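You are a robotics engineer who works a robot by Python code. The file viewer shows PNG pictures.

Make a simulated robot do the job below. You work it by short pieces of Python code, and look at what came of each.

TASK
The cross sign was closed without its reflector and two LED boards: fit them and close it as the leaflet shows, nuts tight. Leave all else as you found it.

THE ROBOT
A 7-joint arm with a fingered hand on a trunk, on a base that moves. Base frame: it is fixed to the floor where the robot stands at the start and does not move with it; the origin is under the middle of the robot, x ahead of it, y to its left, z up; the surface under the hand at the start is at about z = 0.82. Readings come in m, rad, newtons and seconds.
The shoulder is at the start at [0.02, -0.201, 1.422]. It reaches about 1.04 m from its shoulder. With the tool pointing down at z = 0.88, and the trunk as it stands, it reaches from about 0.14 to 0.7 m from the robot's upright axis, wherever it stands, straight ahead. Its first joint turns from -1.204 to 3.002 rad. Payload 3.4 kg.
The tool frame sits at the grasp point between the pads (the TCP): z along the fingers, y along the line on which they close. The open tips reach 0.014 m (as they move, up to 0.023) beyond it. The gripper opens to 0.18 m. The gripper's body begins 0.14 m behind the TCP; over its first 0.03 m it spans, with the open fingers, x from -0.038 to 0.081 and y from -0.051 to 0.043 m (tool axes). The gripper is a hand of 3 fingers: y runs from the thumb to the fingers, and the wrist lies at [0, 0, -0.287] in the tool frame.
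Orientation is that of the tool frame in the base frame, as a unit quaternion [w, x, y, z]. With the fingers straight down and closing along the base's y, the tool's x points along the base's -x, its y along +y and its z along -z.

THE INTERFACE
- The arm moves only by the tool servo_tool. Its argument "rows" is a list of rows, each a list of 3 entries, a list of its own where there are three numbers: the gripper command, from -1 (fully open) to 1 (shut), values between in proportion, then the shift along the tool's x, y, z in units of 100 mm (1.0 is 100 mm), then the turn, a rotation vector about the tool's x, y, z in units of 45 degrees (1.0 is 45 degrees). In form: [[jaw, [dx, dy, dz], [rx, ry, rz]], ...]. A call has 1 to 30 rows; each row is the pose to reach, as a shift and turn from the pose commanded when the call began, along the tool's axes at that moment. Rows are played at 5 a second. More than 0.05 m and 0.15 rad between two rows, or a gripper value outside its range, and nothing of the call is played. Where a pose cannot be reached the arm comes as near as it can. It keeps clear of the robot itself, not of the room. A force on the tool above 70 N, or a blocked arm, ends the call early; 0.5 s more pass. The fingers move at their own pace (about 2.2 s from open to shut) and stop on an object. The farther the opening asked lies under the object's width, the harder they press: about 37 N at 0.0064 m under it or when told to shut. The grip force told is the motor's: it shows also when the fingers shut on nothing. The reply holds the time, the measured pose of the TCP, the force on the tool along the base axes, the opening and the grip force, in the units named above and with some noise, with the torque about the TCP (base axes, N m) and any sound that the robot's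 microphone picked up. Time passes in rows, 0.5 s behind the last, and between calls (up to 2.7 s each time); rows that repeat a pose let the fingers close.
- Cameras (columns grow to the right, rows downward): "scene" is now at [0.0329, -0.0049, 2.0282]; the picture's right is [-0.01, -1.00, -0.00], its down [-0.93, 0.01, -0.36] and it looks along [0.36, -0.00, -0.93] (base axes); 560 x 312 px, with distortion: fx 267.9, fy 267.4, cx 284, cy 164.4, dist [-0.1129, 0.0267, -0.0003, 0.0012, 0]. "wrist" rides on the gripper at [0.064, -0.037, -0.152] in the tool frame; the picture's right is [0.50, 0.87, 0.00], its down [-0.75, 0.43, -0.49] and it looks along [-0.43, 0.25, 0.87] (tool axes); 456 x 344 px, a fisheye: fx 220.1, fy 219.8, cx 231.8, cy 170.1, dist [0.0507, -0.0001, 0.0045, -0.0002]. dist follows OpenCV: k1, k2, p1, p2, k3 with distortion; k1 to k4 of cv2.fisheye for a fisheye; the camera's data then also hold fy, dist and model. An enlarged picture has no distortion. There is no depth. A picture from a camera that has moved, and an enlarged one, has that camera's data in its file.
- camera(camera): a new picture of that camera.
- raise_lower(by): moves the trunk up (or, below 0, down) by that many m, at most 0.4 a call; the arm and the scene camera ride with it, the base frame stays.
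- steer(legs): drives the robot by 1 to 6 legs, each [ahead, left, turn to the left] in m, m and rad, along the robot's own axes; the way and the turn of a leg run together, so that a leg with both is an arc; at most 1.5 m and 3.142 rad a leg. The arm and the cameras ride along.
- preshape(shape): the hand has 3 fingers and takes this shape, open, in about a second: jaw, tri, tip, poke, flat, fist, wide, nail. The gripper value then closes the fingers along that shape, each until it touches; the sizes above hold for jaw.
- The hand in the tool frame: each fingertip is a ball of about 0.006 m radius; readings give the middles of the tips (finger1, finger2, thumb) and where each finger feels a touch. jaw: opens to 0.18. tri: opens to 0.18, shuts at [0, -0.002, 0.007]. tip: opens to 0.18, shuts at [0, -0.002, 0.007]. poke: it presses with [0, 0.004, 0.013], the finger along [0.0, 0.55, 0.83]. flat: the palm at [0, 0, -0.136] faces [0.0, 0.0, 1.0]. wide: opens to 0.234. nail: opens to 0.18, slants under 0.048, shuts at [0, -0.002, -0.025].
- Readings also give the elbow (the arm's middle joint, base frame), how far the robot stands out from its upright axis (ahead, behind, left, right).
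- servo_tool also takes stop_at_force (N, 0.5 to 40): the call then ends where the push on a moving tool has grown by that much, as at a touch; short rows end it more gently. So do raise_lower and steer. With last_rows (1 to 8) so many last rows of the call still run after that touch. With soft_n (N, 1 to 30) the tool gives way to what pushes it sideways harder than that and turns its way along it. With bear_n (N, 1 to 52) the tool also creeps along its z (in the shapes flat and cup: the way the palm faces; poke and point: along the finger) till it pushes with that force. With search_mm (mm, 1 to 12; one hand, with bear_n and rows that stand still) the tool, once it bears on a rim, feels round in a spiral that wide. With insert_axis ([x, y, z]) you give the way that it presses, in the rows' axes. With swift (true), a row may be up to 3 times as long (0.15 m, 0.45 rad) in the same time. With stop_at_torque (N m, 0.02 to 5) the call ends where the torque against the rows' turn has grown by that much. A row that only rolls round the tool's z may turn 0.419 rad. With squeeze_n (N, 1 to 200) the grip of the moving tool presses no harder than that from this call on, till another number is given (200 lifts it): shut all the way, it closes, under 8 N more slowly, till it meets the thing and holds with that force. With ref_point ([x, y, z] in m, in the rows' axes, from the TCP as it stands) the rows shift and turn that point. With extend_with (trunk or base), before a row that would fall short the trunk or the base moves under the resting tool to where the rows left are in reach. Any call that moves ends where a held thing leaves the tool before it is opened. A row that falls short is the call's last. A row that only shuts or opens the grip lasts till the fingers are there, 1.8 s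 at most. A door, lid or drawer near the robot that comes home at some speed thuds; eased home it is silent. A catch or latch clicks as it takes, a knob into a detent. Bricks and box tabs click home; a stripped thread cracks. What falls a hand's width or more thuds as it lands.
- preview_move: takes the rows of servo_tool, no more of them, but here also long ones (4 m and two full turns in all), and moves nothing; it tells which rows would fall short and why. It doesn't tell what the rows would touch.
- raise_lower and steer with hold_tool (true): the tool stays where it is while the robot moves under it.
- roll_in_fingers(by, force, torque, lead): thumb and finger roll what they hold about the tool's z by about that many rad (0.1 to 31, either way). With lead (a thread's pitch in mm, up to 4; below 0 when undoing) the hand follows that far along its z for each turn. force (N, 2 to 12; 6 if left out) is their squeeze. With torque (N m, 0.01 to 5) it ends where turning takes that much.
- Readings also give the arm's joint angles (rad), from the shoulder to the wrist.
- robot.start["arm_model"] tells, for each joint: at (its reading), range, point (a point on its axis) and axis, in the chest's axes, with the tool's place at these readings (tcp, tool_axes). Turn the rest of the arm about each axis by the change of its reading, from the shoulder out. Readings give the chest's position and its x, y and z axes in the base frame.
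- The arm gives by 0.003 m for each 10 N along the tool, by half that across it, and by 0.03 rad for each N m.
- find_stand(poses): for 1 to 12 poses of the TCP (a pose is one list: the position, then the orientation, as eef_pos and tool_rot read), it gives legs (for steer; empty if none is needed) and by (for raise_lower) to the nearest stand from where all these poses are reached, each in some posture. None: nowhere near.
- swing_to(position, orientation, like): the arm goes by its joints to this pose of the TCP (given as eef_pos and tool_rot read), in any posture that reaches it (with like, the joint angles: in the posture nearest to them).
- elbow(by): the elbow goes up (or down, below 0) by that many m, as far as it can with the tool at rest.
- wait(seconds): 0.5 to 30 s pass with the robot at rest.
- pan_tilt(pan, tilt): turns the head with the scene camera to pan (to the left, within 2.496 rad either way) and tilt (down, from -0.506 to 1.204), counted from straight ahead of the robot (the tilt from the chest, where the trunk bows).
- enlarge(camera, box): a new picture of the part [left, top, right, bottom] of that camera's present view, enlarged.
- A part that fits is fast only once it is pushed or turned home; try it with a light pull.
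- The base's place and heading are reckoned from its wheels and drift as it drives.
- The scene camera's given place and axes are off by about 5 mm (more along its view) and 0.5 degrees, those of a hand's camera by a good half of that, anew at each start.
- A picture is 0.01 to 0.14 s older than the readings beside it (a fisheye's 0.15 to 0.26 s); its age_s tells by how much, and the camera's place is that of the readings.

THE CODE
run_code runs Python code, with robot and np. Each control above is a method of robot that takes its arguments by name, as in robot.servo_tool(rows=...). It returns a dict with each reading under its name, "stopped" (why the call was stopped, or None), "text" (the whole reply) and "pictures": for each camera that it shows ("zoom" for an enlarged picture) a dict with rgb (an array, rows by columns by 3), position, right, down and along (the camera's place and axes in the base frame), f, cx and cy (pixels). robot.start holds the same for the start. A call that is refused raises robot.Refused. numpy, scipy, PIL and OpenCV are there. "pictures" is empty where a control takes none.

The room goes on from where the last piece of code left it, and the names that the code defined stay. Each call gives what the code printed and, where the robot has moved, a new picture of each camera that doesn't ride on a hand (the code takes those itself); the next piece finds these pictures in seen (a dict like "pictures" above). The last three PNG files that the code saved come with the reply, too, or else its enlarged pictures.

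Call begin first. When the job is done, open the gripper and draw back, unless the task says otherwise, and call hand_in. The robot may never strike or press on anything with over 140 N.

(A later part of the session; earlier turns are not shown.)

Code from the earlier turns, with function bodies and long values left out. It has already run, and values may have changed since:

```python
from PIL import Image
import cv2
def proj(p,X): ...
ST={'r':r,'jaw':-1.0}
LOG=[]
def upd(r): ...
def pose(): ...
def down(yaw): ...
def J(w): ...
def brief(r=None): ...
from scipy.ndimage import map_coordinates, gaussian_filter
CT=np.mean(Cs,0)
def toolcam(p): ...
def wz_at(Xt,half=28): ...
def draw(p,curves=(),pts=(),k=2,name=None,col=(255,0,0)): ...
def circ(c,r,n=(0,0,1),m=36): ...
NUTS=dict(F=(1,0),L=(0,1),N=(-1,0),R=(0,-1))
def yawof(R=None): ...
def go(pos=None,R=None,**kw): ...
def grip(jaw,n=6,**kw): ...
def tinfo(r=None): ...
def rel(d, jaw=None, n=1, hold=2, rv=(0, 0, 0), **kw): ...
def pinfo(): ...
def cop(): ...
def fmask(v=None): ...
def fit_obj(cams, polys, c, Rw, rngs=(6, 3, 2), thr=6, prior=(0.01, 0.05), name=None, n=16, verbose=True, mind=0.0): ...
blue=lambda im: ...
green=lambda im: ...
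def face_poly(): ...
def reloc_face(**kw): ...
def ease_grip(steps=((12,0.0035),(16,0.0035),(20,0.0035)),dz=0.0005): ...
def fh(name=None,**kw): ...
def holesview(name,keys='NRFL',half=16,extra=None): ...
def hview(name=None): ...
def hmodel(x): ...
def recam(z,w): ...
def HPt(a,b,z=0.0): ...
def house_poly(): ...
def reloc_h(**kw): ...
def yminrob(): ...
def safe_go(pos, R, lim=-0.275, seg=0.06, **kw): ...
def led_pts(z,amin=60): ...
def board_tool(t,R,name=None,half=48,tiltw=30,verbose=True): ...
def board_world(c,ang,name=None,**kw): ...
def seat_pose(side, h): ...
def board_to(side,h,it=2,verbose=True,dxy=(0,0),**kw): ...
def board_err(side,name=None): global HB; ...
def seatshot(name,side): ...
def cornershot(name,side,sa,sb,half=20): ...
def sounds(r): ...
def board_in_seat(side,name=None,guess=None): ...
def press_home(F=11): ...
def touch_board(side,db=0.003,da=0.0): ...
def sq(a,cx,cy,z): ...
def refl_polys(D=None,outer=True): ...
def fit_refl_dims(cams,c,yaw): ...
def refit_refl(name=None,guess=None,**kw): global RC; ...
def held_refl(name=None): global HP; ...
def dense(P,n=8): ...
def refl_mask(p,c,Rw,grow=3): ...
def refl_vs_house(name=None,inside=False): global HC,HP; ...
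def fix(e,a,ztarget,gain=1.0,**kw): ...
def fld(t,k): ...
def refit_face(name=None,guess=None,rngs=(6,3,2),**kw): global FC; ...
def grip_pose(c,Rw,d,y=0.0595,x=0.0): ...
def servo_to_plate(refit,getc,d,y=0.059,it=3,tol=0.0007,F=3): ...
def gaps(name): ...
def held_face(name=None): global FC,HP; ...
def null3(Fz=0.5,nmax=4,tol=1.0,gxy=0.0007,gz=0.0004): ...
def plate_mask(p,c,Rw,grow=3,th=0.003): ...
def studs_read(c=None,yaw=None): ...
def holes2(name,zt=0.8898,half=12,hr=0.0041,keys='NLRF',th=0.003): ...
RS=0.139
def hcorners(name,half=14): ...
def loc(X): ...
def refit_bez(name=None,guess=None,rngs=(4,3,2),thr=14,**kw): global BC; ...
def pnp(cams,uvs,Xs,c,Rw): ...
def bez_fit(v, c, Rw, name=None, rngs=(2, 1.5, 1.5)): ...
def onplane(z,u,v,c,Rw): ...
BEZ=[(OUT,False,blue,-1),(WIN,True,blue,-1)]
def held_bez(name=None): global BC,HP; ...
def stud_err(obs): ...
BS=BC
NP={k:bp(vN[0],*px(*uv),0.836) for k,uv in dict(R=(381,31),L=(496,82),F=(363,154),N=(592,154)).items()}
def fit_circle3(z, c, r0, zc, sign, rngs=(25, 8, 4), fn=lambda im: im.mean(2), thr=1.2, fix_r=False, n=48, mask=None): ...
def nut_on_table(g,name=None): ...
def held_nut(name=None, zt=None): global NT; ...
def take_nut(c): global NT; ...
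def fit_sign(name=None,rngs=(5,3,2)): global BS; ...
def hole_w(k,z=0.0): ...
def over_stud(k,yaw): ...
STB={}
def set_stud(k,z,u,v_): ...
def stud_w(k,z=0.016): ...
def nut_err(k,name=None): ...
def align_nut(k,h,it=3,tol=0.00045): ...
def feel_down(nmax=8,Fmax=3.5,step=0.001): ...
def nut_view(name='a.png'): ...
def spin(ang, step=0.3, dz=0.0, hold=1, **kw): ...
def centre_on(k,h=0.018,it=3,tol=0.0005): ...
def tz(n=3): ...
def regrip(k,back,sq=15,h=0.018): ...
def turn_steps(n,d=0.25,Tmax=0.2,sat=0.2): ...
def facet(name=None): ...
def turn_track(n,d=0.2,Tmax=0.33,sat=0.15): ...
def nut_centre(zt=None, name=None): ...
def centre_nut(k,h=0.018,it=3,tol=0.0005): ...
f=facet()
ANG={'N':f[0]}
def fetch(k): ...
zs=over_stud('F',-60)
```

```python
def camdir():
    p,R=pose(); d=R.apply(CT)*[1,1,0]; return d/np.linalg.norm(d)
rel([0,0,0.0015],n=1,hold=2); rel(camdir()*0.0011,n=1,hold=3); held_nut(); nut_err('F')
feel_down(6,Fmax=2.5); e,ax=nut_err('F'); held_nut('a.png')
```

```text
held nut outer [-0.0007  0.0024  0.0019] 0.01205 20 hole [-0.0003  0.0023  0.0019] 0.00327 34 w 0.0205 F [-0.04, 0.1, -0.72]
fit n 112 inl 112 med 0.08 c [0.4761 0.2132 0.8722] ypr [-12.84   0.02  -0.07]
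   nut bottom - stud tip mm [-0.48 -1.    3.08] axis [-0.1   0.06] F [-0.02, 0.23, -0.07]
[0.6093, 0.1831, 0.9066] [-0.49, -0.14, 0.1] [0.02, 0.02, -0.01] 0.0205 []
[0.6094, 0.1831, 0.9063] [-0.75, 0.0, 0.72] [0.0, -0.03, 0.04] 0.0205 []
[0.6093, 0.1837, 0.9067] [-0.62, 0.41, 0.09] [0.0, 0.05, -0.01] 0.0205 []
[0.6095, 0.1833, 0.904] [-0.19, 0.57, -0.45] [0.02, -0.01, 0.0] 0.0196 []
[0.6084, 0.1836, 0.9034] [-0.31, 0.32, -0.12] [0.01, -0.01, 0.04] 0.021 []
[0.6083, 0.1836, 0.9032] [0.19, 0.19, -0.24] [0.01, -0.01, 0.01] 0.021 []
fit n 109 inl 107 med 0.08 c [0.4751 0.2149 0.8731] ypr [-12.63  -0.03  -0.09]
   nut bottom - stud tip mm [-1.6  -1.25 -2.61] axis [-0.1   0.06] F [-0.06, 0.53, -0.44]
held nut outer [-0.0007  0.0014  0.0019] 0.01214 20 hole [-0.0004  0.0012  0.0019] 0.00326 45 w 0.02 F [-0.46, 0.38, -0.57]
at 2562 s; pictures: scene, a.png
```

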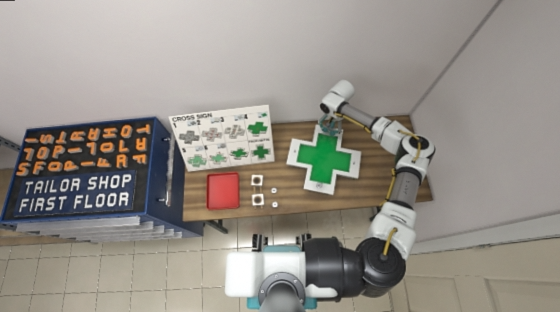

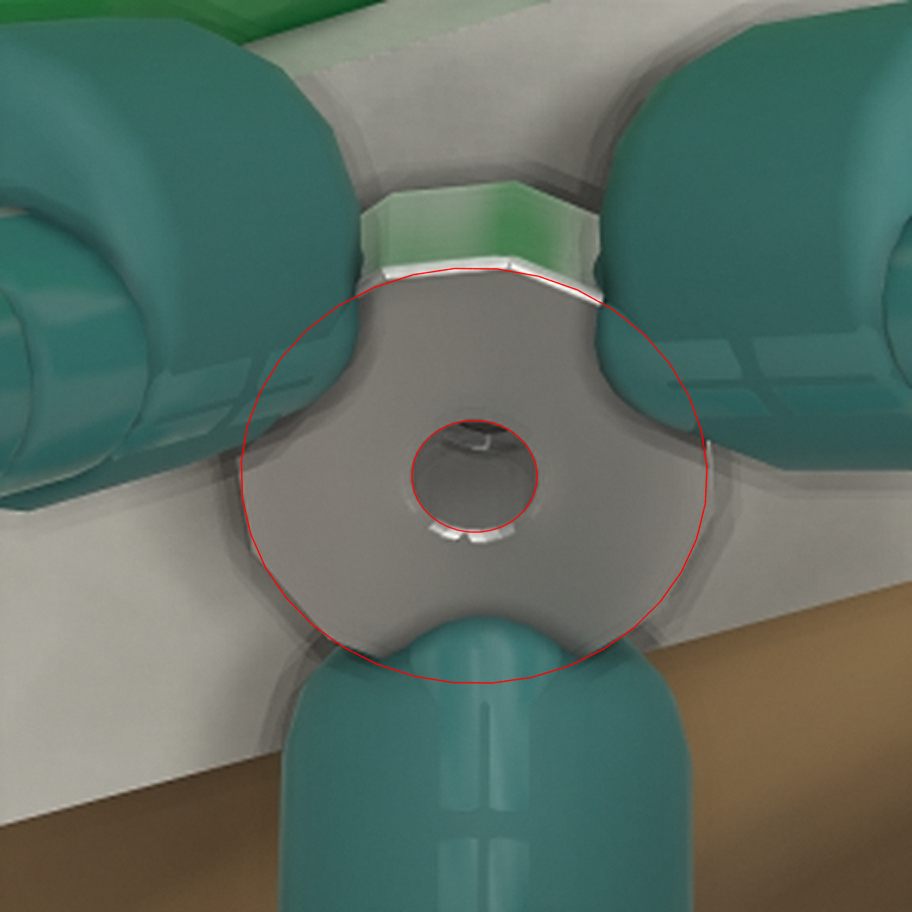

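```python
feel_down(14,Fmax=2.0); e,ax=nut_err('F'); held_nut('a.png'); brief()
```

```text
[0.6088, 0.1831, 0.9019] [0.33, 0.06, -0.4] [0.0, 0.01, -0.01] 0.0196 []
[0.6087, 0.183, 0.9005] [-0.05, 0.13, -0.45] [-0.02, 0.0, 0.0] 0.0196 []
[0.6083, 0.1825, 0.8987] [0.07, 0.28, -0.25] [0.01, 0.01, 0.01] 0.0177 []
[0.609, 0.1839, 0.8979] [0.11, 0.47, -0.27] [-0.02, -0.02, 0.01] 0.0178 []
[0.6091, 0.1837, 0.8974] [-0.2, 1.57, -0.15] [0.04, 0.0, 0.03] 0.0183 []
[0.6074, 0.1844, 0.8966] [0.04, 1.69, -0.17] [0.01, -0.02, -0.02] 0.0171 []
[0.6072, 0.1849, 0.8964] [1.34, -0.28, 0.7] [-0.01, -0.02, -0.03] 0.0171 []
[0.6089, 0.1836, 0.8955] [-0.13, -0.61, 2.98] [-0.05, -0.01, 0.01] 0.0171 []
fit n 109 inl 109 med 0.08 c [0.4757 0.2137 0.8726] ypr [-12.62  -0.02   0.  ]
   nut bottom - stud tip mm [-2.52 -0.65 -9.76] axis [0. 0.] F [-0.29, -0.86, 3.05]
held nut outer [-0.0012  0.0015  0.0019] 0.01213 19 hole [-0.0009  0.0013  0.0019] 0.00326 48 w 0.0183 F [-0.01, -0.22, 2.62]
t 2573.4 pos [0.609  0.1835 0.8952] ypr [-60.    0.1   0.1] F [0.4, 0.2, 2.6] T [-0.03, 0.0, 0.0] w 0.0183 gf 8.2 stop None
   q [1.236, 0.6, -1.66, 1.339, 1.351, -1.243, 0.258] elbow [0.2976, 0.0194, 1.3084] out [0.708, 0.276, 0.269, 0.473]
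   > mean force: [-0.01, -0.22, 2.62]
   > touch: [[0.0084, 0.0071, 0.0069], [-0.0122, 0.0084, 0.0054], [-0.0002, -0.0108, 0.0064]]
at 2573 s; pictures: scene, a.png
```

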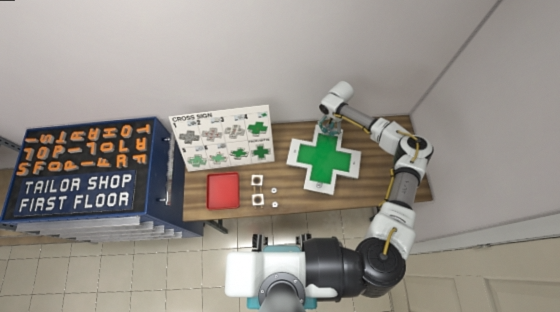

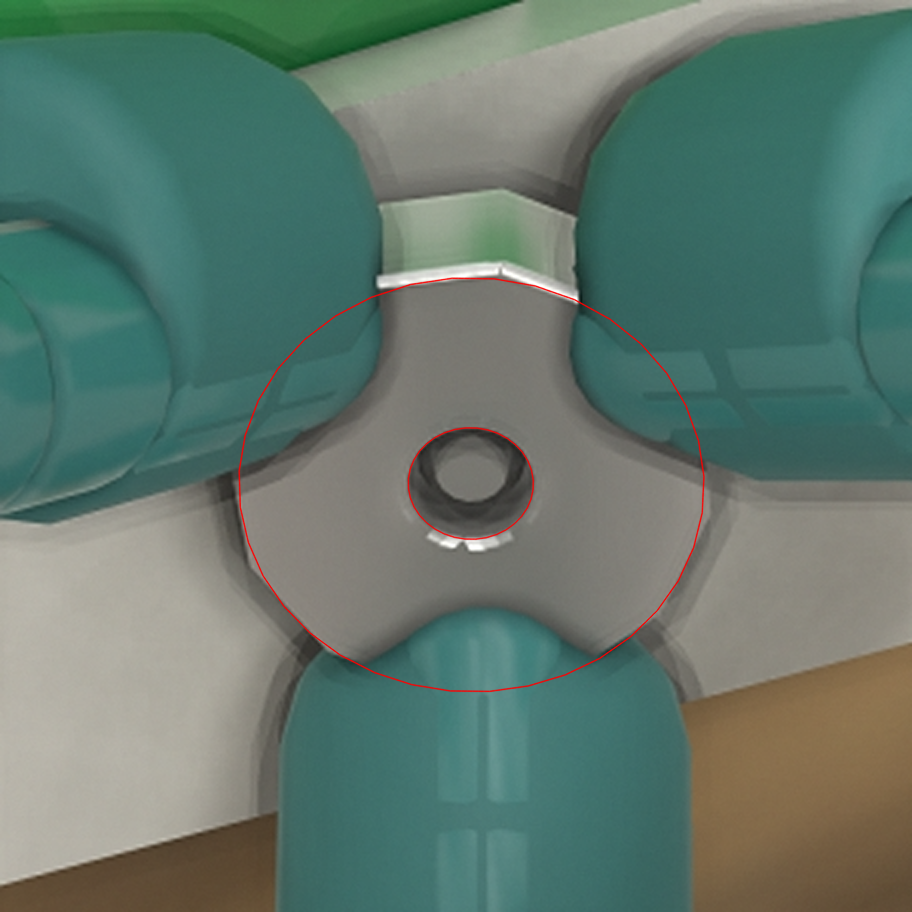

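```python
from scipy.optimize import minimize
def nutfit(zt,name=None):
    p,R=pose(); z=toolcam(wz_at(np.array([0,0,zt]),28)); img=z['rgb'].astype(float)
    c,r,n=fit_circle3(z,[0.0006,0.0006,zt],0.0123,zt,0,rngs=(40,16,8),fix_r=True)
    a=np.radians(np.arange(0,360,3.0)) if ST['r']['width']>0.028 else np.radians(np.concatenate([np.arange(-24,24.1,1.5)+g for g in(-30,90,210)]))
    N=np.c_[np.cos(a),np.sin(a),0*a]; gi=gaussian_filter(img,(1.0,1.0,0)); G=np.minimum(np.sqrt(sum(np.hypot(*np.gradient(gi[...,i]))**2 for i in range(3))),10)
    def score(y):
        rr=0.01225/np.cos((a-y[2]*0.2)%(np.pi/6)-np.pi/12); uv=proj(z,np.r_[y[:2]*1e-3,zt]+N*rr[:,None]); return -map_coordinates(G,[uv[:,1],uv[:,0]],order=1).mean()
    best=None
    for ph in np.radians(np.arange(0,30,7.5)):
        y0=np.r_[c[:2]*1e3,ph/0.2]; s=minimize(score,y0,method='Nelder-Mead',options=dict(initial_simplex=y0+np.vstack([np.zeros(3),np.eye(3)*0.3]),xatol=0.02,fatol=0.02))
        if best is None or s.fun<best.fun: best=s
    y=best.x; C=np.r_[y[:2]*1e-3,zt]; ph=y[2]*0.2
    V=C+0.01225/np.cos(np.pi/12)*np.array([[np.cos(t),np.sin(t),0] for t in ph+np.arange(13)*np.pi/6]); im=draw(z,[V],k=1,name=name); d=R.apply([np.cos(ph),np.sin(ph),0])
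    return C,np.degrees(np.arctan2(d[1],d[0]))%30,-best.fun,im
AXT=np.array([0.0006,0.0006])
def centre2(top,depth=0.0025,it=3,tol=0.0006):
    # top: height of the nut's top over the bezel
    for i in range(it+1):
        v=hview(); global BS
        BS=fit_obj([v],BEZ,BS[0],BS[1],thr=12,rngs=(5,2,2),prior=(0.01,0.02),verbose=False); p,R=pose(); ax=R.apply([0,0,1])
        zb=BS[0][2]-(BS[1].apply([0,0,1])[:2]@(p-BS[0])[:2]); zt=p[2]-zb-top
        C,ang,sc,im=nutfit(zt); e=np.r_[C[:2]-AXT,zt-depth]
        if sc<4: print('poor nut fit',sc); e[:2]=0
        if (np.hypot(*e[:2])<tol and abs(e[2])<0.0007 and np.hypot(*ax[:2])<0.01) or i==it: break
        rel(R.apply(e),rv=np.cross(ax,[0,0,-1]),n=max(1,int(np.linalg.norm(e)/0.003)),hold=2,stop_at_force=5)
    return e,ang,sc,im
def to_yaw(y):
    d=-np.radians((y-yawof()+180)%360-180) if abs(y-yawof())>200 else -np.radians(y-yawof())
    return spin(d,step=0.25)
def stroke(top,y0=55,ang=2.8,sq=10,push=0.0006,sat=0.12):
    grip(J(0.037),3); to_yaw(y0); e,a,sc,im=centre2(top)
    grip(1.0,4,squeeze_n=sq); F0=ST['r']['mean force']; w=ST['r']['width']
    r=spin(ang,step=0.2,dz=push+ang/6283,hold=2,stop_at_torque=sat); done=np.radians((y0-yawof())%360)
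    print('top',round(top,4),'e',(e*1000).round(1),'sc',round(sc,1),'w',w,r['width'],'F0',F0,'| turned',round(done,2),'F',r.get('mean force',r['force']),'Tz',r['ft_torque'][2],'xmax',round(r['robot x, y, heading'][0]+r['stands out'][0],3),'ymin',round(yminrob(),3),r['stopped'] or '',[s for s in sounds(r) if 'heard' in s])
    return done,r,im
top=0.0147+0.0048; ims=[]; TOT=0
for i in range(3):
    d,r,im=stroke(top,push=0.0012); ims.append(im); TOT+=d; top-=d/6283*0.95
    if r['stopped']: break
Image.fromarray(np.hstack(ims)).save('a.png'); print(TOT)
```

```text
top 0.0195 e [-0.2 -0.3 -0.3] sc 7.7 w 0.0205 0.0212 F0 [0.09, 0.36, -0.06] | turned 2.79 F [2.17, -0.07, -0.1] Tz 0.03 xmax 0.665 ymin -0.053  []
top 0.0191 e [ 0.3  0.3 -0.1] sc 7.9 w 0.0229 0.0228 F0 [-0.06, -0.38, 0.03] | turned 2.8 F [-0.02, 0.51, 1.59] Tz 0.01 xmax 0.666 ymin -0.048  []
top 0.0187 e [0.3 0.4 0. ] sc 8.0 w 0.0208 0.0213 F0 [0.5, 0.11, 0.03] | turned 2.8 F [-1.12, -0.41, 1.3] Tz 0.05 xmax 0.666 ymin -0.052  []
8.39916179218625
at 2612 s; pictures: scene, a.png
```

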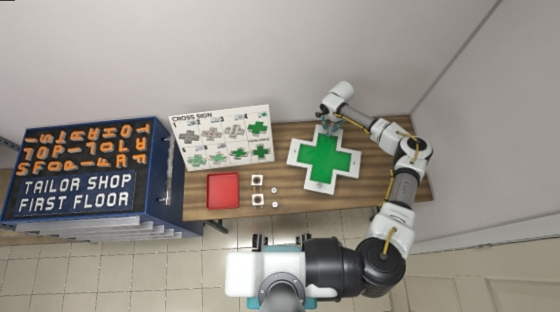

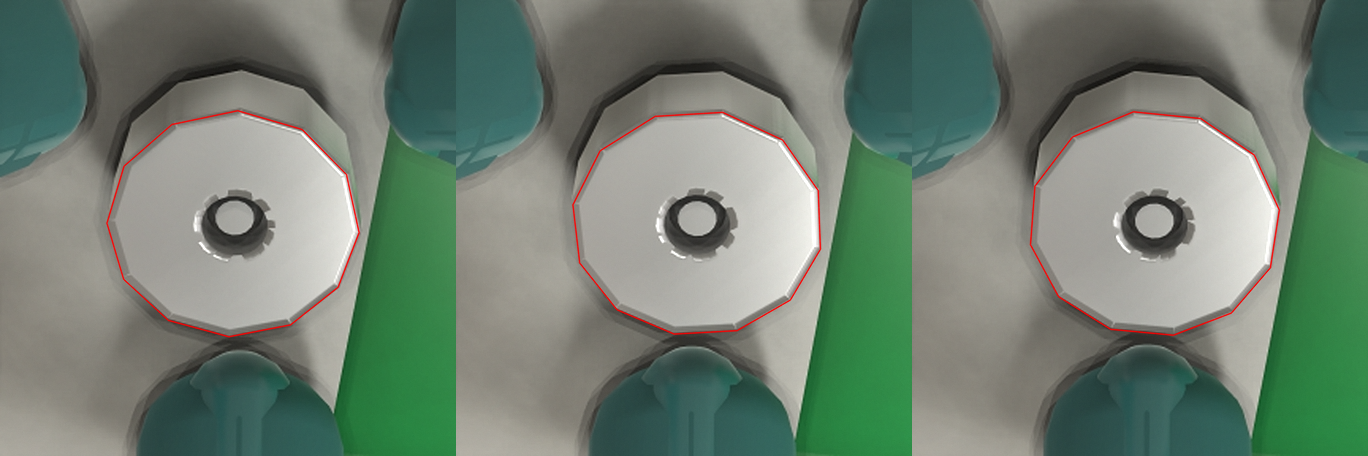

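```python
def run_down(nmax):
    global top,TOT
    ims=[]
    for i in range(nmax):
        d,r,im=stroke(top,push=0.0003); ims.append(cv2.resize(im,(228,228),interpolation=cv2.INTER_AREA)); TOT+=d; top=max(0.0147,top-d/6283*0.98)
        if r['stopped'] or r['ft_torque'][2]>0.11 or np.hypot(*r.get('mean force',r['force'])[:2])>5: break
    ims+=[np.zeros_like(ims[0])]*(-len(ims)%4)
    Image.fromarray(np.vstack([np.hstack(ims[j:j+4]) for j in range(0,len(ims),4)])).save('a.png'); print('total',TOT)
run_down(8)
```

```text
top 0.0182 e [-0.3  0.2  0.2] sc 7.9 w 0.0224 0.0215 F0 [0.56, -0.3, 0.17] | turned 2.8 F [-1.45, 2.02, -0.14] Tz 0.03 xmax 0.665 ymin -0.051  []
top 0.0178 e [0.3 0.1 0.3] sc 7.9 w 0.0218 0.0214 F0 [-0.27, 0.28, 0.21] | turned 2.8 F [-0.41, 0.08, 0.83] Tz 0.02 xmax 0.666 ymin -0.049  []
top 0.0174 e [0.4 0.  0.2] sc 7.7 w 0.0212 0.0194 F0 [1.28, 0.11, 0.07] | turned 2.8 F [-2.34, -2.47, 0.68] Tz 0.04 xmax 0.665 ymin -0.05  []
top 0.0169 e [0.2 0.2 0.3] sc 7.8 w 0.0244 0.021 F0 [0.24, -0.05, 0.04] | turned 2.8 F [-0.87, 2.55, -0.08] Tz 0.07 xmax 0.665 ymin -0.05  []
top 0.0165 e [ 0.3  0.1 -0.2] sc 8.0 w 0.0213 0.02 F0 [0.51, 0.45, 0.21] | turned 2.8 F [-1.6, -2.81, 0.2] Tz 0.01 xmax 0.665 ymin -0.051  []
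top 0.016 e [-0.2  0.1  0.4] sc 8.0 w 0.0213 0.0204 F0 [0.22, -0.37, 0.04] | turned 2.8 F [-1.46, 2.58, 0.57] Tz 0.05 xmax 0.665 ymin -0.051  []
top 0.0156 e [-0.1  0.2 -0.1] sc 7.8 w 0.0204 0.0195 F0 [0.53, -0.36, -0.02] | turned 1.53 F [-1.0, -1.4, 0.0] Tz 0.1 xmax 0.68 ymin -0.054 stopped in row 9: the torque grew by the amount asked; the commanded pose is now the measured one []
total 26.743636719263794
at 2694 s; pictures: scene, a.png
```

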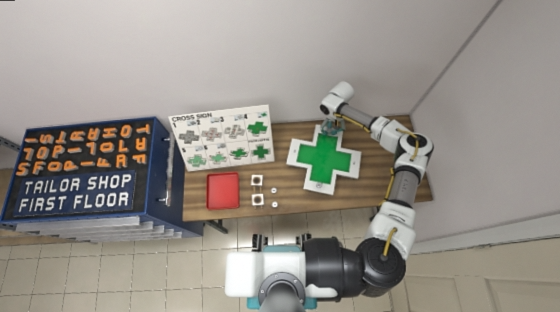

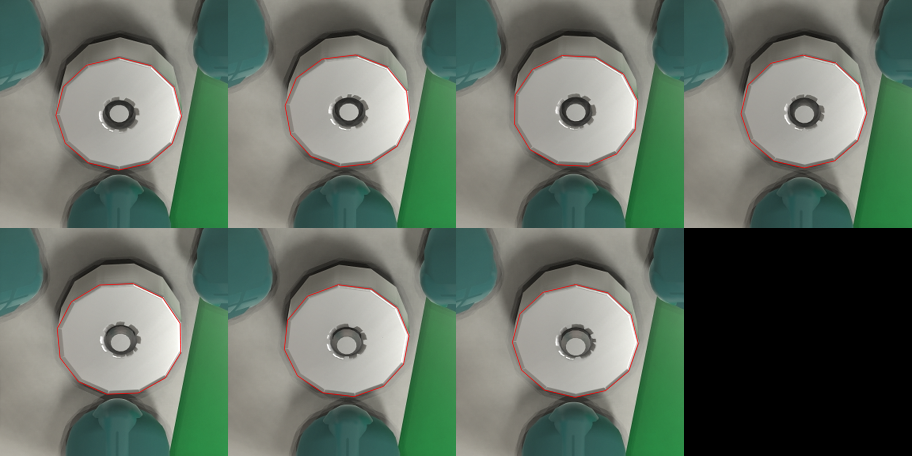

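```python
def finish(y0=-20,nmax=7,Tgoal=0.3):
    for j in range(nmax):
        grip(J(0.037),3); to_yaw(y0); e,a,sc,im=centre2(0.0147,depth=0.003)
        grip(1.0,5,squeeze_n=15); log=[]; T=0
        for i in range(7):
            r=spin(0.09,step=0.045,hold=2); T=tz(2 if T<0.18 else 3); Fs=np.hypot(*ST['r']['mean force'][:2]); an=nutfit(0.003,'b.png')[1]
            log.append((round(T,2),round(an,1),round(Fs,1)))
            if any('heard' in s for s in sounds(r)): print(sounds(r))
            if T>Tgoal or Fs>5.5 or r['width']<0.0175: break
        print('stroke',j,'open angle',round(a,1),[(float(x),float(y),float(z)) for x,y,z in log],'w',r['width'])
        if T>Tgoal: break
    spin(-0.1,step=0.05,hold=1); grip(J(0.040),4); C,a,sc,im=nutfit(0.003,'a.png'); print('final angle',round(a,1),'T',round(T,2)); return a,T
ANG['F']=finish()[0]
```

```text
stroke 0 open angle 7.5 [(0.06, 5.3, 0.5), (0.08, 6.4, 3.2), (0.12, 5.4, 4.4), (0.15, 29.5, 4.0), (0.15, 23.3, 4.3), (0.16, 19.0, 4.5), (0.2, 14.3, 4.2)] w 0.022
stroke 1 open angle 14.2 [(0.08, 14.2, 1.2), (0.15, 12.7, 2.2), (0.0, 1.2, 8.8)] w 0.0109
stroke 2 open angle 12.5 [(0.03, 12.6, 2.8), (0.13, 12.1, 2.5), (0.18, 8.8, 2.5), (0.2, 2.6, 3.1), (0.23, 26.8, 3.2), (0.2, 22.9, 2.7), (-0.02, 22.1, 5.8)] w 0.0117
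stroke 3 open angle 22.9 [(0.0, 22.8, 3.7), (0.12, 23.1, 3.5), (0.22, 23.2, 3.8), (0.22, 17.4, 2.7), (0.25, 11.7, 4.1), (0.25, 8.5, 4.5), (0.28, 4.9, 3.9)] w 0.0206
stroke 4 open angle 7.6 [(0.06, 4.6, 1.5), (0.19, 5.6, 2.1), (0.09, 5.5, 4.7), (0.11, 4.1, 6.4)] w 0.0204
stroke 5 open angle 7.1 [(0.06, 4.0, 1.5), (0.2, 4.7, 1.7), (0.19, 5.4, 3.7), (0.03, 27.2, 9.9)] w 0.0056
stroke 6 open angle 3.8 [(0.06, 4.2, 1.5), (0.12, 5.0, 3.8), (0.1, 5.2, 5.1), (0.18, 4.5, 6.1)] w 0.0221
final angle 4.1 T 0.18
at 2813 s; pictures: scene, b.png, a.png
```

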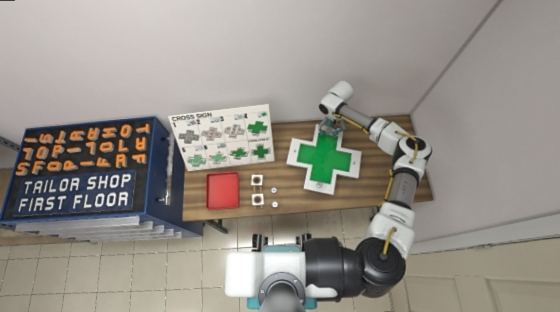

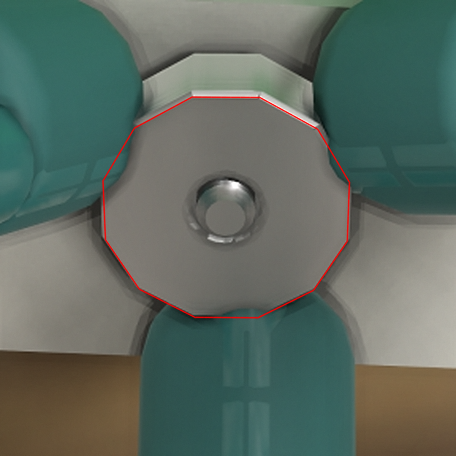

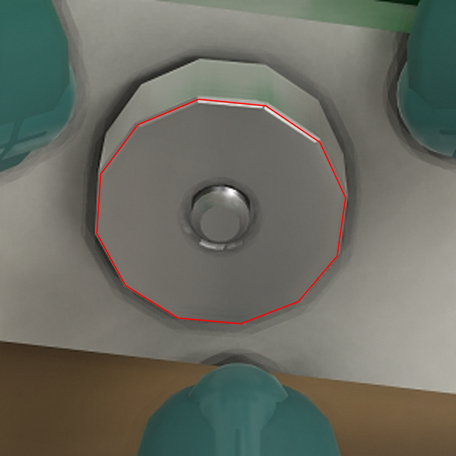

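```python
fit_sign('c.png')
def try_tight(y0=-20,phi=20,sq=15,depth=0.0037,Tgoal=0.32,n=7,d=0.07):
    grip(J(0.037),3); to_yaw(y0); e,a,sc,im=centre2(0.0147,depth=depth)
    ph=(yawof()+180-a)%30; dy=(phi-ph+15)%30-15; to_yaw(yawof()+dy); e,a,sc,im=centre2(0.0147,depth=depth)
    grip(1.0,5,squeeze_n=sq); print('open angle',round(a,1),'phase',round((yawof()+180-a)%30,1),'e',(e*1000).round(1),'w',ST['r']['width'],ST['r']['mean force'],ST['r'].get('touch')); T=0; Tm=0
    for i in range(n):
        r=spin(d,step=0.04,hold=2); T=tz(2); Tm=max(T,Tm); F=np.array(ST['r']['mean force']); an=nutfit(depth,'b.png')[1]; p,R=pose()
        print('  T',round(T,2),'nut',round(an,1),'phase',round((yawof()+180-an)%30,1),'F tool',R.inv().apply(F).round(1),'w',r['width'],r['fingertips'],[s for s in sounds(r) if 'heard' in s])
        if T>Tgoal or np.hypot(*F[:2])>6.5 or r['width']<0.0175 or T<Tm-0.1: break
    spin(-0.08,step=0.04,hold=1); grip(J(0.040),4); C,a2,sc,im=nutfit(depth,'a.png'); print('final angle',round(a2,1),'moved',round((a-a2+5)%30-5,1),'Tmax',round(Tm,2)); return (a-a2+5)%30-5,Tm,a2
res=try_tight()
```

```text
fit n 111 inl 111 med 0.07 c [0.4753 0.2143 0.8724] ypr [-12.6    0.12  -0.  ]
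open angle 4.2 phase 23.1 e [ 0.2 -0.6  0.6] w 0.0229 [0.26, 0.15, 0.19] [[0.0109, 0.0057, 0.0071], [-0.0113, 0.0057, 0.0077], [-0.0003, -0.0109, 0.0057]]
  T 0.1 nut 4.2 phase 19.3 F tool [-1.8  1.2  0.1] w 0.0229 [[0.014, 0.0076, 0.0057], [-0.0133, 0.0078, 0.0068], [-0.0004, -0.0159, 0.0055]] []
  T 0.18 nut 4.3 phase 15.5 F tool [-2.   2.2  0.2] w 0.0234 [[0.0138, 0.007, 0.0057], [-0.0118, 0.0091, 0.0059], [-0.0004, -0.0159, 0.0055]] []
  T 0.06 nut 4.5 phase 10.7 F tool [-2.7 -2.6 -0. ] w 0.0225 [[0.0145, 0.0077, 0.0065], [-0.0148, 0.0013, 0.0067], [-0.0006, -0.0138, 0.0062]] []
final angle 5.5 moved -1.2 Tmax 0.18
at 2832 s; pictures: scene, c.png, b.png, a.png
```

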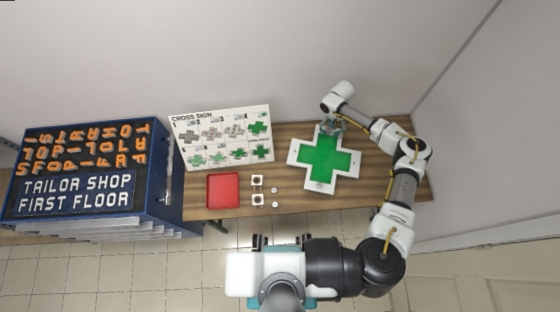

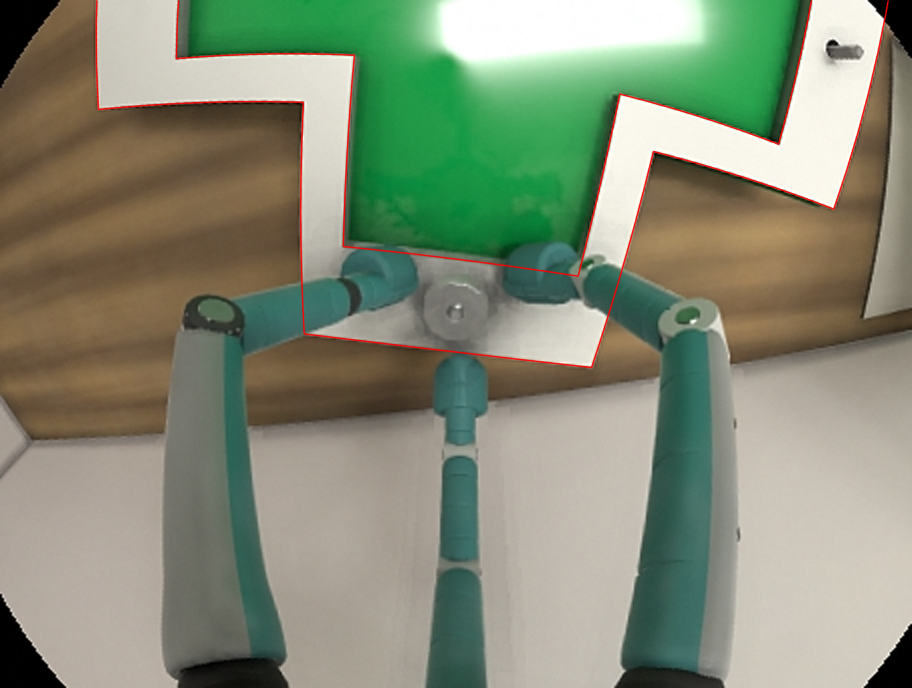

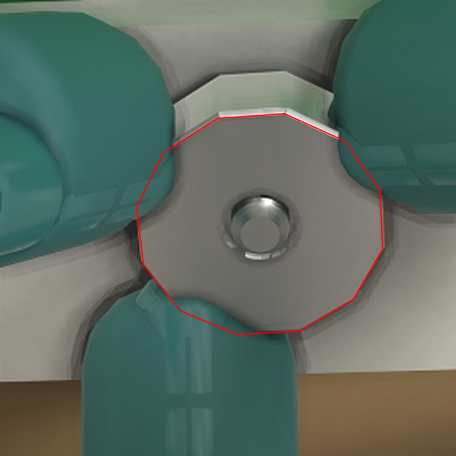

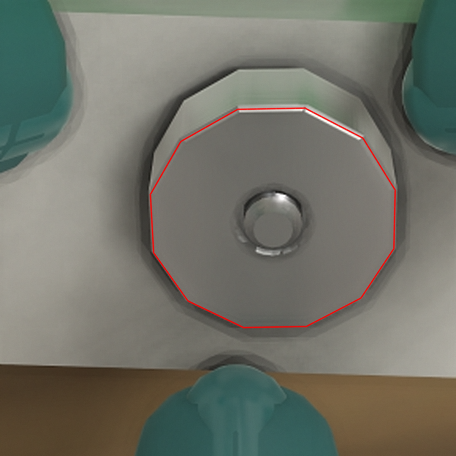

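```python
fit_sign(); grip(J(0.037),3); to_yaw(30); e,a,sc,im=centre2(0.0147,depth=0.0033); print(e,a,sc); fit_sign()
r=upd(robot.roll_in_fingers(by=1.0,lead=1.0,force=12,torque=0.3)); brief()
grip(J(0.040),4); C,a2,sc,im=nutfit(0.003,'a.png'); print('angle',a,'->',a2,C); fit_sign();
```

```text
fit n 109 inl 109 med 0.08 c [0.4751 0.2134 0.8724] ypr [-12.48   0.11  -0.01]
[-0.0006  0.0001  0.0001] 5.556778944990526 7.45533499628949
fit n 78 inl 78 med 0.04 c [0.4738 0.2142 0.8724] ypr [-12.75   0.06  -0.06]
t 2846.4 pos [0.6081 0.1853 0.8912] ypr [-26.7  -0.2  -0.5] F [-1.0, 0.8, -0.4] T [0.0, 0.01, 0.02] w 0.0297 gf 0.0 stop None
   q [1.005, 0.569, -1.269, 1.335, 1.105, -1.445, -0.386] elbow [0.2769, 0.0329, 1.2408] out [0.714, 0.276, 0.269, 0.47]
   > mean force: [-0.62, 0.99, -0.03]
   > fingers rolled: 0.995
   > strokes: 1
angle 5.556778944990526 -> 29.66934258798284 [-0.003   0.0011  0.003 ]
fit n 107 inl 107 med 0.06 c [0.4752 0.2152 0.8729] ypr [-12.72  -0.07   0.06]
at 2848 s; pictures: scene, a.png
```

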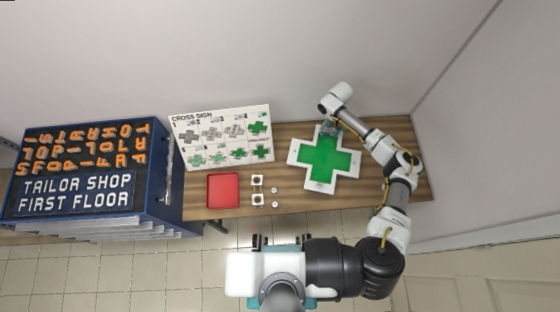

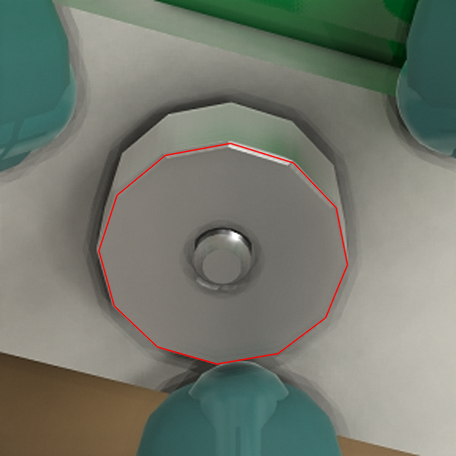

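```python
def roll_short(y0=10,by=0.5,torque=0.3,force=12,depth=0.0033):
    grip(J(0.037),3); to_yaw(y0); e,a,sc,im=centre2(0.0147,depth=depth)
    r=upd(robot.roll_in_fingers(by=by,lead=1.0,force=force,torque=torque)); s=sounds(r)
    grip(J(0.038),4); C,a2,sc,im=nutfit(depth,'a.png'); mv_=(a-a2+4)%30-4
    print('angle',round(a,1),'->',round(a2,1),'moved',round(mv_,1),'off',(C[:2]*1000).round(1),'yaw',round(yawof(),1),s,r['stopped']); return mv_,r
for i in range(4):
    m,r=roll_short()
    if r['stopped']: break
```

```text
angle 29.4 -> 29.6 moved -0.1 off [1.8 0.4] yaw -18.5 ['fingers rolled: 0.506', 'strokes: 1'] None
angle 29.1 -> 0.1 moved -1.0 off [0.4 1.1] yaw -18.6 ['fingers rolled: 0.506', 'strokes: 1'] None
angle 28.6 -> 28.9 moved -0.4 off [0.9 0.1] yaw -18.6 ['fingers rolled: 0.506', 'strokes: 1'] None
angle 27.8 -> 29.4 moved -1.5 off [1.4 0.6] yaw -18.6 ['fingers rolled: 0.506', 'strokes: 1'] None
at 2893 s; pictures: scene, a.png
```

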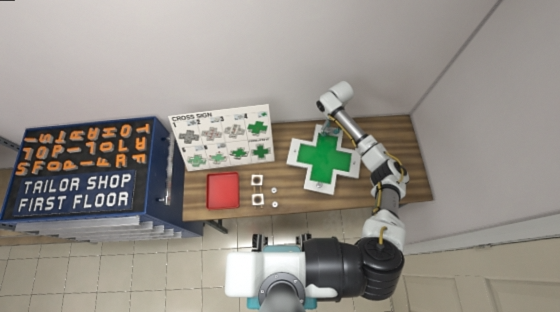

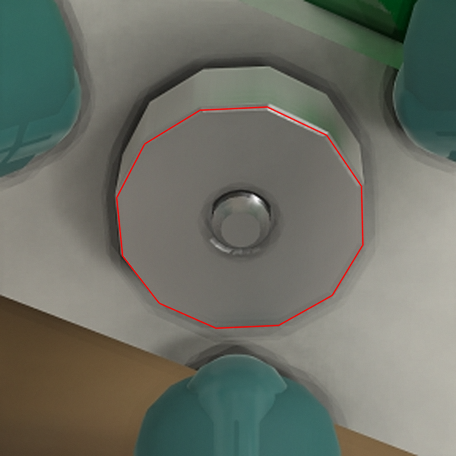

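```python
res=try_tight(y0=-35,phi=22,sq=22,depth=0.003,n=6)
```

```text
open angle 29.7 phase 21.0 e [-0.2 -0.2 -0.2] w 0.0225 [-0.07, -0.35, 0.19] [[0.0106, 0.0065, 0.006], [-0.0115, 0.0065, 0.006], [-0.0006, -0.012, 0.0059]]
  T 0.08 nut 29.8 phase 17.1 F tool [-0.1  0.1  0. ] w 0.0221 [[0.0144, 0.0066, 0.0073], [-0.0122, 0.0088, 0.0053], [-0.0003, -0.0164, 0.0057]] []
  T 0.16 nut 28.3 phase 14.6 F tool [-2.   1.7  0.5] w 0.0222 [[0.0144, 0.0066, 0.0073], [-0.0111, 0.0094, 0.005], [-0.0003, -0.0164, 0.0057]] []
  T -0.05 nut 7.9 phase 0.8 F tool [12.  -8.5  0.3] w 0.0189 [[0.0087, 0.0091, 0.0058], [-0.0083, -0.0143, 0.0007], [0.0002, -0.0104, 0.005]] []
final angle 0.6 moved -0.9 Tmax 0.16
at 2909 s; pictures: scene, b.png, a.png
```

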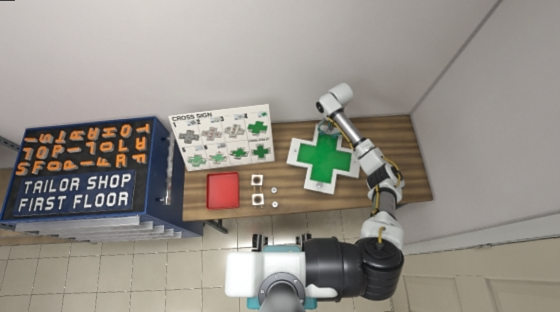

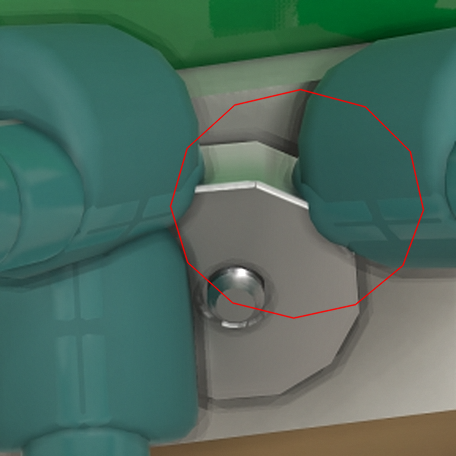

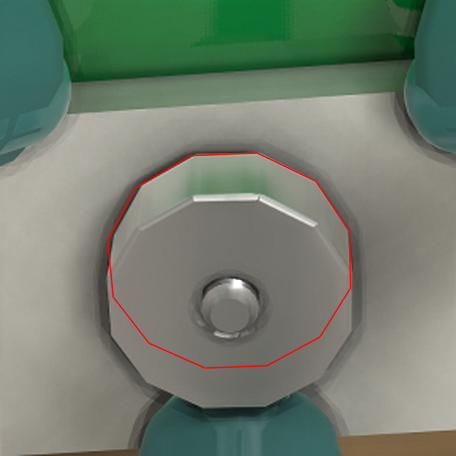

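```python
grip(J(0.055),4); rel([0,0,0.02],n=4,hold=0,stop_at_force=4); rel([0,0,0.045],n=3,hold=1)
safe_go([0.50,0.21,0.96],down(-60))
fit_sign('a.png',rngs=(12,8,4,2)); fit_sign('a.png'); print([s for t in LOG[-400:] if t for s in sounds({'text':t}) if 'heard' in s])
```

```text
at [0.4998, 0.21, 0.9596] elbow [0.2053, 0.0024, 1.1793] ymin -0.082 xmax 0.571 q [0.684, 0.646, -0.859, 1.876, 0.932, -1.813, 0.361]
fit n 167 inl 167 med 0.06 c [0.4764 0.2125 0.8737] ypr [-12.7   -0.15  -0.1 ]
fit n 167 inl 167 med 0.06 c [0.4763 0.2124 0.8736] ypr [-12.69  -0.14  -0.09]
[]
at 2919 s; pictures: scene, a.png
```

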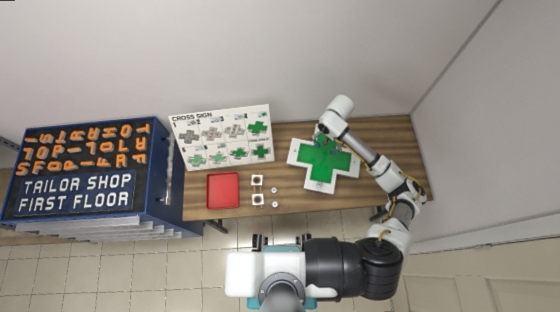

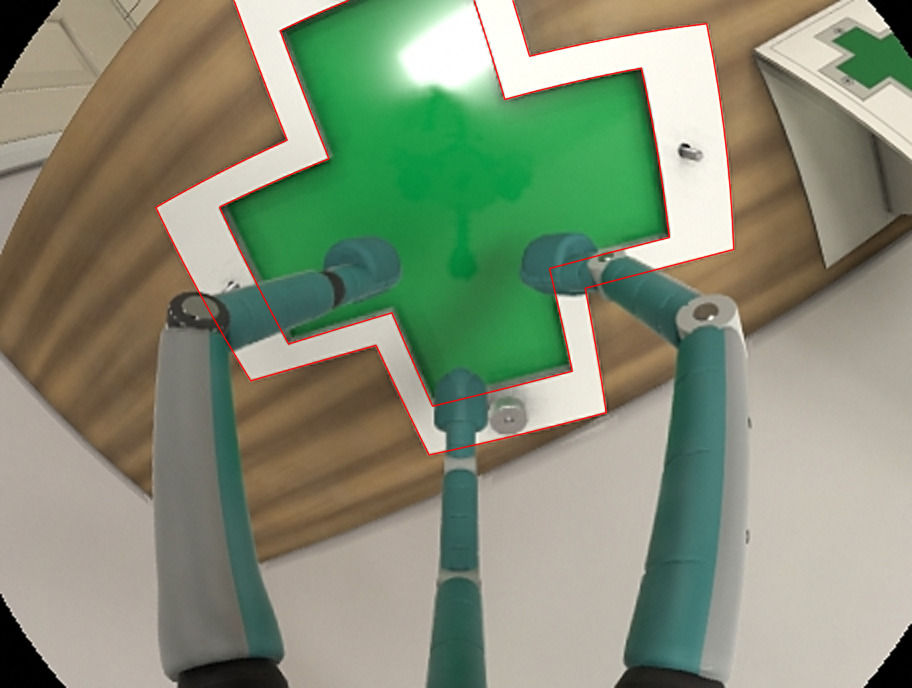

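```python
def take_nut(c):
    global NT
    r=go([c[0],c[1],0.846],down(-90),step=0.008,quiet=True,stop_at_force=3)
    c,c2=nut_on_table(c); off=down(-90).apply([0.0006,0.0006,0])
    r=go([c2[0]-off[0],c2[1]-off[1],0.8384],down(-90),step=0.003,quiet=True,stop_at_force=3,it=1)
    c,c2=nut_on_table(c2); p,R=pose(); print('in tool',R.inv().apply(c2-p),ST['r']['mean force'],ST['r'].get('touch'))
    for i in range(3):
        if ST['r'].get('touch') and any(ST['r']['touch']): break
        r=rel([0,0,-0.0006],n=1,hold=2)
        if r['mean force'][2]>0.8: break
    print(ST['r']['eef_pos'],ST['r']['mean force'],ST['r'].get('touch'))
    rel([0,0,0.0006],n=1,hold=1)
    r=grip(1.0,7,squeeze_n=8); tinfo()
    NT=np.array([0,0,0.003]); r=rel([0,0,0.02],n=5,hold=1); held_nut('c.png'); tinfo()
fetch('L')
zs=over_stud('L',-60)
```

```text
at [0.3296, 0.4492, 0.9363] elbow [0.2609, 0.094, 1.1729] ymin 0.032 xmax 0.373 q [0.841, 0.396, -1.452, 2.15, 0.909, -1.775, 1.635]
nut outer [0.3295 0.45   0.8362] 0.0123 32 hole [0.3295 0.45   0.8362] 0.0033 46
nut outer [0.3291 0.4509 0.8362] 0.0123 32 hole [0.3291 0.4509 0.8362] 0.0033 47
nut outer [0.3283 0.4515 0.8362] 0.0124 32 hole [0.3283 0.4516 0.8362] 0.0033 48
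in tool [-0.0008  0.0017  0.0021] [0.3, 0.13, -0.01] None
[0.3278, 0.4522, 0.8371] [0.09, 0.09, -0.18] None
w 0.0225 gf 5.0 F [-0.14, -0.01, 0.22] T [0.02, 0.0, -0.03] 
  tips [[0.0149, 0.0082, 0.0075], [-0.0149, 0.0088, 0.0071], [-0.0004, -0.0161, 0.0076]] 
  touch [[0.0126, 0.0059, 0.0071], [-0.0121, 0.0064, 0.0072], [0.0006, -0.0122, 0.007]] None
held nut outer [0.0004 0.0007 0.003 ] 0.0125 28 hole [0.0004 0.0007 0.003 ] 0.00332 48 w 0.0225 F [-0.17, 0.5, -0.87]
w 0.0225 gf 5.7 F [-0.17, 0.5, -0.87] T [0.03, 0.0, -0.03] 
  tips [[0.0153, 0.0075, 0.0074], [-0.0139, 0.0083, 0.0071], [-0.0004, -0.0161, 0.0076]] 
  touch [[0.0119, 0.0056, 0.0061], [-0.0108, 0.0051, 0.0069], [0.0004, -0.0117, 0.0069]] None
at [0.5055, 0.3477, 0.9545] elbow [0.2933, 0.0488, 1.2512] ymin -0.021 xmax 0.568 q [1.056, 0.522, -1.375, 1.801, 1.119, -1.597, 0.696]
fit n 148 inl 148 med 0.07 c [0.4754 0.2137 0.872 ] ypr [-12.73   0.    -0.07]
t 2951.0 pos [0.5056 0.3475 0.9543] ypr [-59.8  -0.1   0.2] F [-0.4, -0.1, -0.3] T [0.02, 0.0, -0.02] w 0.0214 gf 5.1 stop None
   q [1.056, 0.522, -1.375, 1.801, 1.119, -1.597, 0.696] elbow [0.2902, 0.0503, 1.2464] out [0.603, 0.275, 0.269, 0.441]
   > mean force: [-0.15, 0.14, 0.16]
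   > touch: [[0.0116, 0.0054, 0.0073], [-0.0116, 0.0054, 0.0062], [0.001, -0.0125, 0.0064]]
at 2951 s; pictures: scene, c.png, a.png, b.png
```

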